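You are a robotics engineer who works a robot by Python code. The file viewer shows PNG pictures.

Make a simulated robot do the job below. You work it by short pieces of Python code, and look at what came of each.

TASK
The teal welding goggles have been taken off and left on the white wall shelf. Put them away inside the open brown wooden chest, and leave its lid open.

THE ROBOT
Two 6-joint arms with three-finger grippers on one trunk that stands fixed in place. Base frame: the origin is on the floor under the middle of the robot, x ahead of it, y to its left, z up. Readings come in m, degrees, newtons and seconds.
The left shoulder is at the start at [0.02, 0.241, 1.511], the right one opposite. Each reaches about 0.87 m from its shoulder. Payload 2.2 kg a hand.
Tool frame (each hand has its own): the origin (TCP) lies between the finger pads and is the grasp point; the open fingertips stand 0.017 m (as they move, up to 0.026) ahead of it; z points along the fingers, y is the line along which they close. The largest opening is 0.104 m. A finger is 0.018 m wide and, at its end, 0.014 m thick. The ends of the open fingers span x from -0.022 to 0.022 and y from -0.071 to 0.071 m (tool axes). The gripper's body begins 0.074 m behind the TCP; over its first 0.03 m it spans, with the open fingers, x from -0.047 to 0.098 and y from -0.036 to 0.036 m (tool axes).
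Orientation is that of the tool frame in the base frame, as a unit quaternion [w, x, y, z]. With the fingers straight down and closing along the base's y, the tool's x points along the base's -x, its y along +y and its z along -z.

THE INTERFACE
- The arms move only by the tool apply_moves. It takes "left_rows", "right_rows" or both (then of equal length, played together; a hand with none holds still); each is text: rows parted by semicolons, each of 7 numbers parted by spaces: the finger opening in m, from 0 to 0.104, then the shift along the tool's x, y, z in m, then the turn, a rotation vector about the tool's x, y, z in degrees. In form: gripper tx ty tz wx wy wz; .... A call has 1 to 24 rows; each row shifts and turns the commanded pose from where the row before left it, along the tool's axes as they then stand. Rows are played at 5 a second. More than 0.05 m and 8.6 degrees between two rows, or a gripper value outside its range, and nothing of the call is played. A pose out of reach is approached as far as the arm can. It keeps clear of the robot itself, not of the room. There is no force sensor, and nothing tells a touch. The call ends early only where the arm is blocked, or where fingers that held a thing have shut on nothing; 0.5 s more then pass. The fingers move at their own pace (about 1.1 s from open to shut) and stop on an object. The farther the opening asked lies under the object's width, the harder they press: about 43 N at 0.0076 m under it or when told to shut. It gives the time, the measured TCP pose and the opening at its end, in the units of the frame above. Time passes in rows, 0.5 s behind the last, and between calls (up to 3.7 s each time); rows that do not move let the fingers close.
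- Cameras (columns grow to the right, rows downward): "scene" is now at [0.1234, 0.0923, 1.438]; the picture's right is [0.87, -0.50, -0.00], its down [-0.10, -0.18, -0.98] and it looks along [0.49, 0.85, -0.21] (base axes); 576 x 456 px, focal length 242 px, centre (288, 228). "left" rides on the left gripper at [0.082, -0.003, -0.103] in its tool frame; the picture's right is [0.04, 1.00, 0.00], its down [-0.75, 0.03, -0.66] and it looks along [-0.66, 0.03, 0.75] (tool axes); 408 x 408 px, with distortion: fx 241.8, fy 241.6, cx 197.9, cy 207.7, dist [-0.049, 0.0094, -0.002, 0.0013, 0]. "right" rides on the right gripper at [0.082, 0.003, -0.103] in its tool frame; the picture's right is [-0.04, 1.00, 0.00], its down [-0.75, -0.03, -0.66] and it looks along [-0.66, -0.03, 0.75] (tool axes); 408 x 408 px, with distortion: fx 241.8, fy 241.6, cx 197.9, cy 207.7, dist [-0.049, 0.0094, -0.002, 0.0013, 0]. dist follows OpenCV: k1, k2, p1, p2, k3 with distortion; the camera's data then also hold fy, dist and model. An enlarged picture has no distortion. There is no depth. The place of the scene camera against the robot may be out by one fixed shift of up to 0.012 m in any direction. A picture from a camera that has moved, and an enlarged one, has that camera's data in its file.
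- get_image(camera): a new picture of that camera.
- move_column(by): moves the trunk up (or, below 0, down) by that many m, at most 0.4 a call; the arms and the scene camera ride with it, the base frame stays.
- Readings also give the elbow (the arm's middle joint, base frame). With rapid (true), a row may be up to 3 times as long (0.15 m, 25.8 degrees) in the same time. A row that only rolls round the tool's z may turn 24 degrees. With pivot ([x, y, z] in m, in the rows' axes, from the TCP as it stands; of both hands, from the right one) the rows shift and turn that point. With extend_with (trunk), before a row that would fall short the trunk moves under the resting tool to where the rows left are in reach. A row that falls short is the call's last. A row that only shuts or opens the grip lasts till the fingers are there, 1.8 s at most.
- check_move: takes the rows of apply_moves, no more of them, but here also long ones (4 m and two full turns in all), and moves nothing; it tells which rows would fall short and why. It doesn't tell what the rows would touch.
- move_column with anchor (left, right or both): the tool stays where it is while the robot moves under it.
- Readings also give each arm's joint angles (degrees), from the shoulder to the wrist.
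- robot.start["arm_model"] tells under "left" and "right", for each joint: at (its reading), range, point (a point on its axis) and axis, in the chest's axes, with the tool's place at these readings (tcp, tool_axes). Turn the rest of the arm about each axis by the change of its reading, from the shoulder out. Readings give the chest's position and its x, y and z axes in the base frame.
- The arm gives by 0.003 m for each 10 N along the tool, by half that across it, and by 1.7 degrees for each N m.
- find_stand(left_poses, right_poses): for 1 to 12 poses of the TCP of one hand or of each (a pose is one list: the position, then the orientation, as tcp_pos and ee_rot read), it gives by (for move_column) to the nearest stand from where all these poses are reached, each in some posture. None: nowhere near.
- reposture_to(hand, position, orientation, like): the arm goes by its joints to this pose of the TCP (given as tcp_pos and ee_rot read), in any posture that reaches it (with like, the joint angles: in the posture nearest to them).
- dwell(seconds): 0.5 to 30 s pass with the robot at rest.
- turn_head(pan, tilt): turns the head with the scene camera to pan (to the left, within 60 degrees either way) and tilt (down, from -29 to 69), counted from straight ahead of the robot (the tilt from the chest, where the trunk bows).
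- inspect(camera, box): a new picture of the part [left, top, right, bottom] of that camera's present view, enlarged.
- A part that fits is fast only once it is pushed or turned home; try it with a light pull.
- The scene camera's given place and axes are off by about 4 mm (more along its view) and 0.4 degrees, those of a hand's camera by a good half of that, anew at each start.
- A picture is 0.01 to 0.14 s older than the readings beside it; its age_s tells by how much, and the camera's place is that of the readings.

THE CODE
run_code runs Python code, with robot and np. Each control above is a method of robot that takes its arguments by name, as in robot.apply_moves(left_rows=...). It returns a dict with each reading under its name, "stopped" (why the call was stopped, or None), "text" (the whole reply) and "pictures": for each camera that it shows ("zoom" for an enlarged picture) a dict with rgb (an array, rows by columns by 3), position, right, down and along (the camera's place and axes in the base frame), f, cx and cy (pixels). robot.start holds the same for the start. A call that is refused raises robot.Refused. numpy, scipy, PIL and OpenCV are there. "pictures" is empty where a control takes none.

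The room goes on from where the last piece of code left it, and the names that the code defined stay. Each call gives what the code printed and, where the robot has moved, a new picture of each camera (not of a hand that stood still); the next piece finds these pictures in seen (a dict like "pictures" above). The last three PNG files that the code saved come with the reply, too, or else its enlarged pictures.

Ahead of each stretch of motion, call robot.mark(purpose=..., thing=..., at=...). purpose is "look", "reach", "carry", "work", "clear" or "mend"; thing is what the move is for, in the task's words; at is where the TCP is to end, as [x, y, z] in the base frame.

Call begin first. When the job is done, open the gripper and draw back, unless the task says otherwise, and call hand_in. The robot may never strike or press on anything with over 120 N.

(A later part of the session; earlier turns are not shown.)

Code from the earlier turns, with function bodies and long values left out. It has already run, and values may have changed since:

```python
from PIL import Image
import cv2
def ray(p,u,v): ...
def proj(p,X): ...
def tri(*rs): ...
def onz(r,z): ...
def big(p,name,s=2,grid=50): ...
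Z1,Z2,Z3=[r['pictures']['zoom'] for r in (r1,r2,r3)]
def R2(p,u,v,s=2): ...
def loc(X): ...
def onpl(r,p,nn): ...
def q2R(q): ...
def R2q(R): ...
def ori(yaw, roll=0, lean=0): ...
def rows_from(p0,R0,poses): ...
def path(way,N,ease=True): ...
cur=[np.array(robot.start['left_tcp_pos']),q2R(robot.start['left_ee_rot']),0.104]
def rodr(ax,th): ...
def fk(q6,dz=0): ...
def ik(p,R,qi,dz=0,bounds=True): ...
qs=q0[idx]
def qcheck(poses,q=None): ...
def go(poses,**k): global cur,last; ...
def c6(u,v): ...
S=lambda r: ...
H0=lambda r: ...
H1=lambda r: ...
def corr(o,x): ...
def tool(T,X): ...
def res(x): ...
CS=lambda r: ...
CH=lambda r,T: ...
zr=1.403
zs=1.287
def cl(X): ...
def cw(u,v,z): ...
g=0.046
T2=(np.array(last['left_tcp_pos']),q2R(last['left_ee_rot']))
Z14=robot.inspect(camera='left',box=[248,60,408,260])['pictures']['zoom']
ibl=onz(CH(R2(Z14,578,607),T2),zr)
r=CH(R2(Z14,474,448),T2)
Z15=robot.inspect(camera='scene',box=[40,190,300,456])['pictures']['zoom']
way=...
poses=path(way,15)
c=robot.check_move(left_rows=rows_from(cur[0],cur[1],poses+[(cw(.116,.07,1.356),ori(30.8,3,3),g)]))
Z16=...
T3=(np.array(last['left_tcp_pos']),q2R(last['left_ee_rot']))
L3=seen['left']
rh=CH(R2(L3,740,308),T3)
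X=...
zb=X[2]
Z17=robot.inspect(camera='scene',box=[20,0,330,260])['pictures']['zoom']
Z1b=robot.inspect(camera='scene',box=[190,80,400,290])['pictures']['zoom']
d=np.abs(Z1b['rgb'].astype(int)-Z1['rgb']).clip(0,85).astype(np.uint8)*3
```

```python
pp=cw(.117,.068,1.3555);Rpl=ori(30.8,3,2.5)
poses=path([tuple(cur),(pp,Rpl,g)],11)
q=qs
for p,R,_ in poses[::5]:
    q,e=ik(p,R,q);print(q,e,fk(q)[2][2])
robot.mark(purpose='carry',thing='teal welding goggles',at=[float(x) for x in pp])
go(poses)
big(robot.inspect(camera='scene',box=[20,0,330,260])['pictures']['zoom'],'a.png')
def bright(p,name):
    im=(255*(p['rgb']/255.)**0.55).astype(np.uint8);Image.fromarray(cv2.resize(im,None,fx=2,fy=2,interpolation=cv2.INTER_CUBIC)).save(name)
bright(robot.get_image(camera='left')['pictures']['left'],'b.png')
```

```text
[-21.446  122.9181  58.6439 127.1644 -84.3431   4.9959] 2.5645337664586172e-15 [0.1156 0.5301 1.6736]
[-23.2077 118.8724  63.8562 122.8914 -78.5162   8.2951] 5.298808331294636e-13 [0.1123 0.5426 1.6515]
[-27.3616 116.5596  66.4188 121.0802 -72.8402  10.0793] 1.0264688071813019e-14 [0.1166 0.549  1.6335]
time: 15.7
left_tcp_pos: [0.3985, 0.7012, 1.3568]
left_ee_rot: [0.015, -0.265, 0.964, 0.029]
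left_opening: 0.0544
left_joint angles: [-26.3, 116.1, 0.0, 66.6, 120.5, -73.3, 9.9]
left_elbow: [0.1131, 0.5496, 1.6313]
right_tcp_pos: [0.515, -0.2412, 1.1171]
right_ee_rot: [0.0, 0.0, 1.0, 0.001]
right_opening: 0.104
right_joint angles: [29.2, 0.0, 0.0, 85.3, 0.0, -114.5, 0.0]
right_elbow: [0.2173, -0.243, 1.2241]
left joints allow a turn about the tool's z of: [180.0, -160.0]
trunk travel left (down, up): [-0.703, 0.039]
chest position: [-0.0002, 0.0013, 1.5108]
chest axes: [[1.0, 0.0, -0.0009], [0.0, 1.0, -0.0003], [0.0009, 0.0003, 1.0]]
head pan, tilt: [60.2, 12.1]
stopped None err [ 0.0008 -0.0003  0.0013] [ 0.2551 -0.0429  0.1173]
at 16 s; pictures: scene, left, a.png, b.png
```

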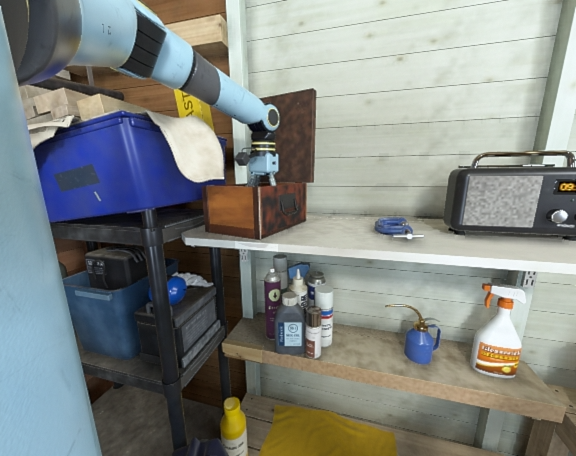

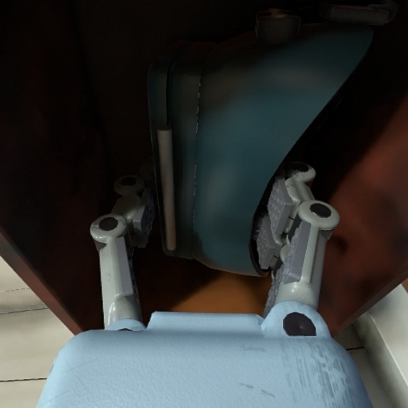

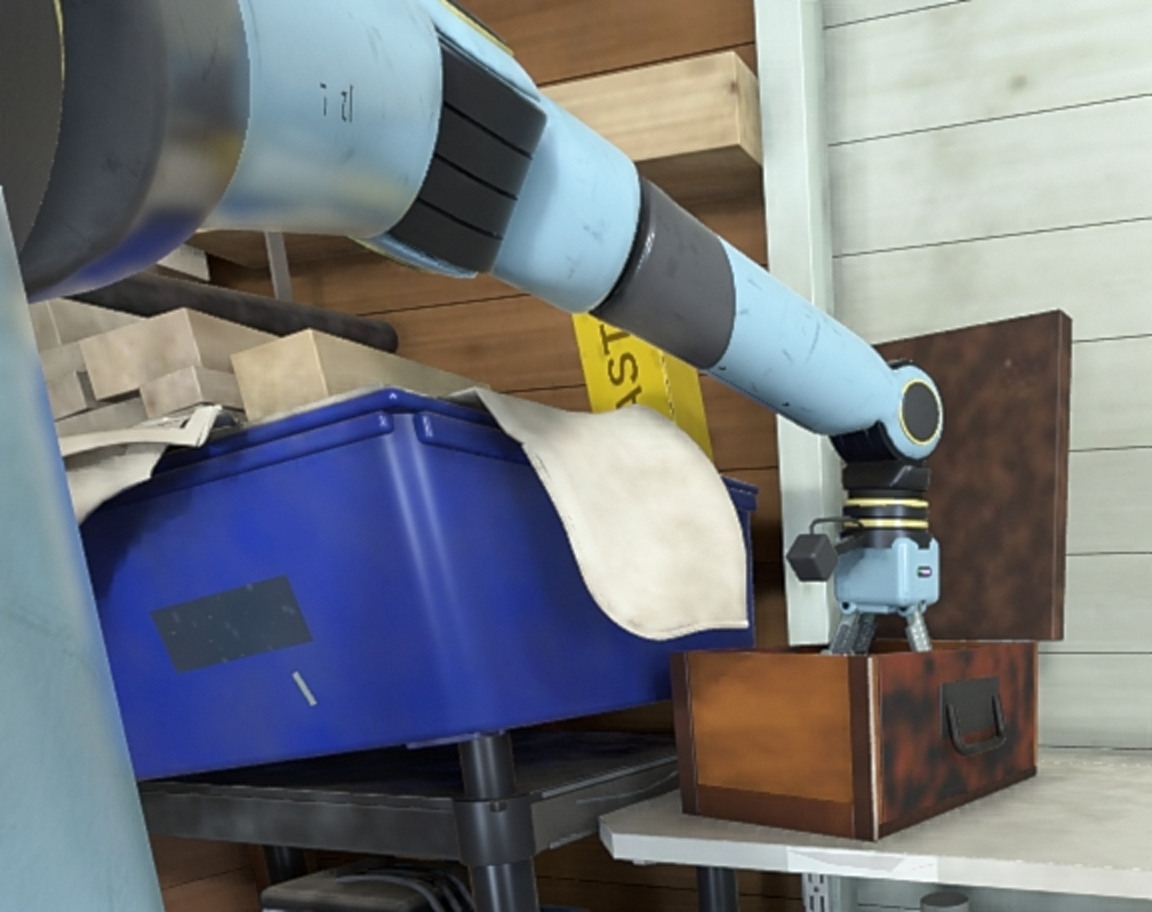

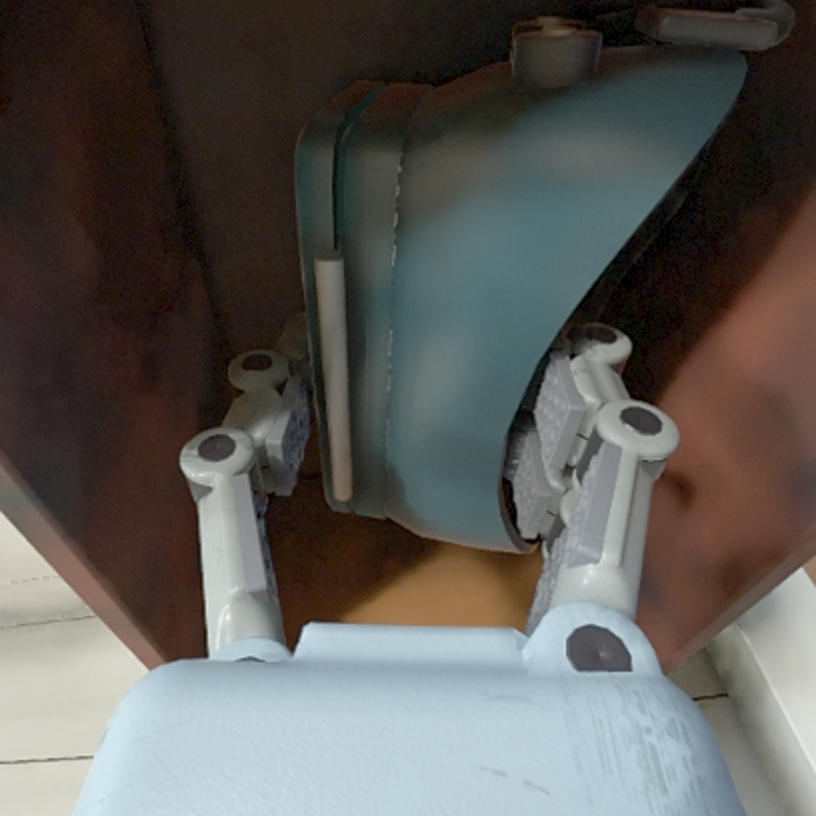

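```python
pe=cw(.075,.045,1.55)
robot.mark(purpose='clear',thing='teal welding goggles',at=[float(x) for x in pe])
go([(pp,Rpl,0.074)])
bright(robot.get_image(camera='left')['pictures']['left'],'b.png')
```

```text
time: 17.0
left_tcp_pos: [0.3986, 0.7015, 1.3567]
left_ee_rot: [0.012, -0.264, 0.964, 0.032]
left_opening: 0.0743
left_joint angles: [-27.1, 116.6, 0.0, 66.2, 120.9, -73.3, 9.8]
left_elbow: [0.1143, 0.5492, 1.6319]
right_tcp_pos: [0.5148, -0.2412, 1.1171]
right_ee_rot: [0.0, 0.0, 1.0, 0.001]
right_opening: 0.104
right_joint angles: [29.2, 0.0, 0.0, 85.4, 0.0, -114.5, 0.0]
right_elbow: [0.2173, -0.243, 1.2241]
left joints allow a turn about the tool's z of: [180.0, -160.0]
trunk travel left (down, up): [-0.703, 0.039]
chest position: [-0.0005, 0.0013, 1.5108]
chest axes: [[1.0, 0.0, -0.0007], [0.0, 1.0, -0.0002], [0.0007, 0.0002, 1.0]]
head pan, tilt: [60.2, 12.1]
stopped None err [ 0.0009 -0.      0.0012] [-0.1658  0.1933  0.2433]
at 17 s; pictures: scene, left, b.png
```

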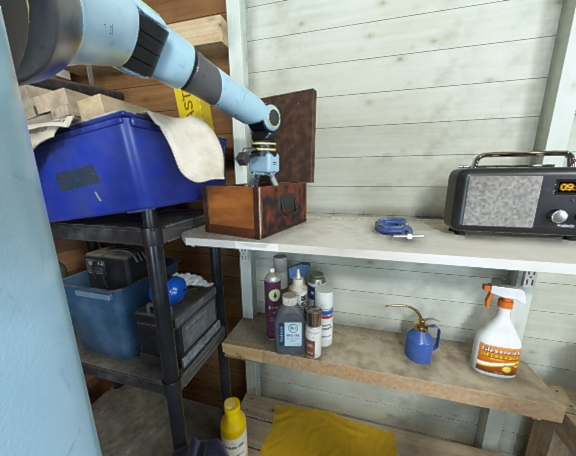

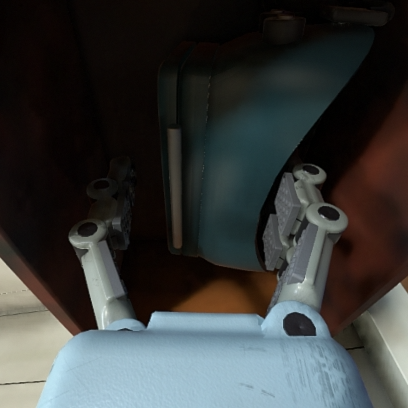

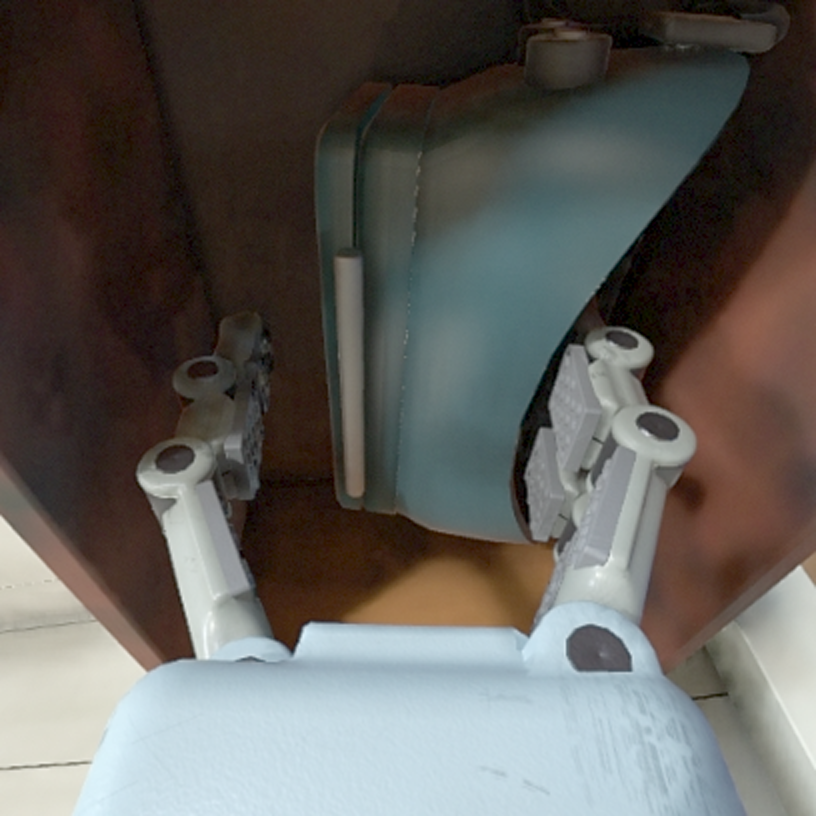

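```python
way=[tuple(cur),(cw(.117,.072,1.375),ori(30.8,2.5,2.5),.074),(cw(.114,.072,1.445),ori(30.8,1,3),.074),(pe,ori(30.8,0,3),.104)]
poses=path(way,11)
c=robot.check_move(left_rows=rows_from(cur[0],cur[1],poses));print(c['text'])
if 'fall short' not in c['text']:
    robot.mark(purpose='clear',thing='teal welding goggles',at=[float(x) for x in pe])
    go(poses)
    bright(robot.inspect(camera='left',box=[90,0,370,260])['pictures']['zoom'],'b.png')
    Zf=robot.inspect(camera='scene',box=[190,80,400,290])['pictures']['zoom']
    Image.fromarray(np.hstack([Z1['rgb'],Zf['rgb']])).save('a.png')
```

```text
every row is in reach
time: 19.7
left_tcp_pos: [0.3743, 0.6604, 1.5513]
left_ee_rot: [0.025, -0.266, 0.964, 0.008]
left_opening: 0.1041
left_joint angles: [-8.9, 126.4, 0.0, 63.5, 126.1, -94.0, 9.6]
left_elbow: [0.0819, 0.5167, 1.7061]
right_tcp_pos: [0.5148, -0.2414, 1.1171]
right_ee_rot: [0.0, 0.0, 1.0, 0.001]
right_opening: 0.104
right_joint angles: [29.2, 0.0, 0.0, 85.3, 0.0, -114.5, 0.0]
right_elbow: [0.2173, -0.243, 1.2241]
left joints allow a turn about the tool's z of: [180.0, -160.0]
trunk travel left (down, up): [-0.703, 0.039]
chest position: [-0.0005, 0.0011, 1.5108]
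chest axes: [[1.0, 0.0, -0.0006], [0.0, 1.0, -0.0001], [0.0006, 0.0001, 1.0]]
head pan, tilt: [60.2, 12.1]
stopped None err [0.0009 0.0001 0.0013] [-0.1243 -0.0046 -0.0487]
at 20 s; pictures: scene, left, b.png, a.png
```

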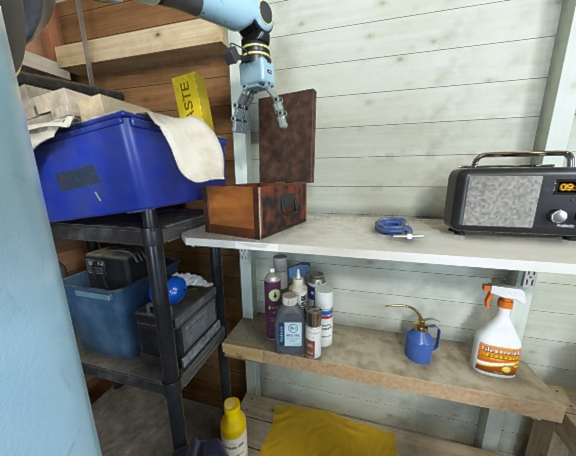

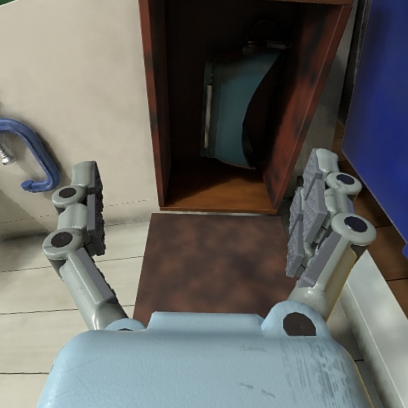

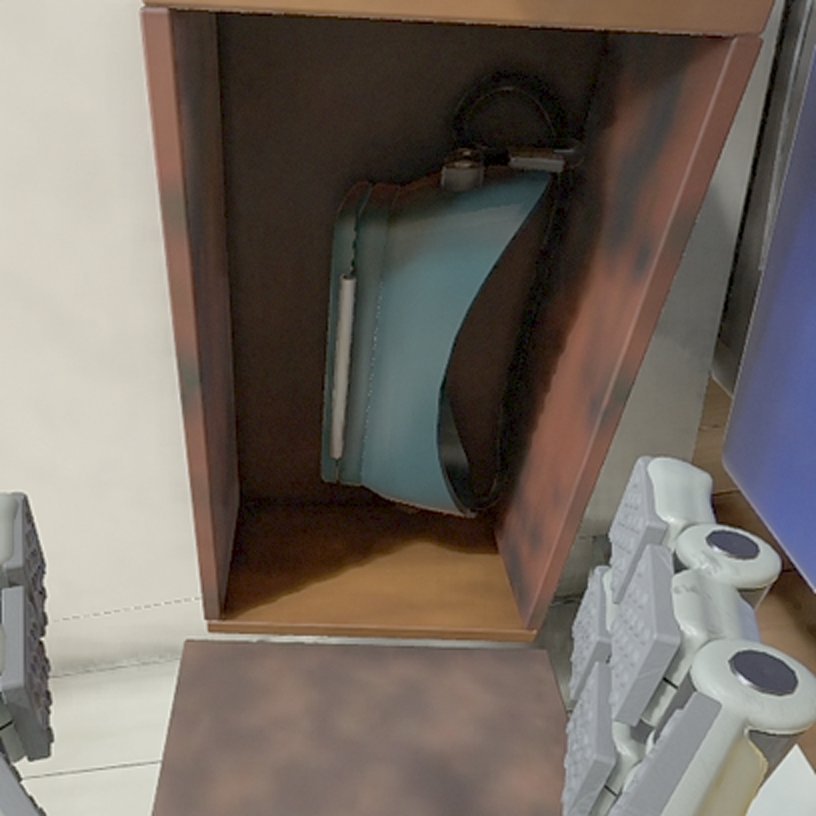

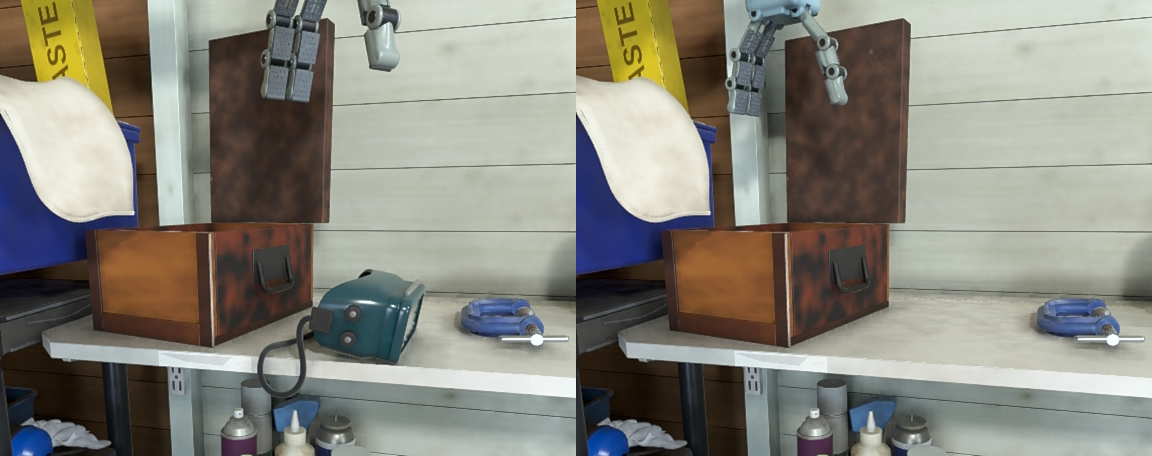

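Request:
hand_in()

```text
Handed in.
```

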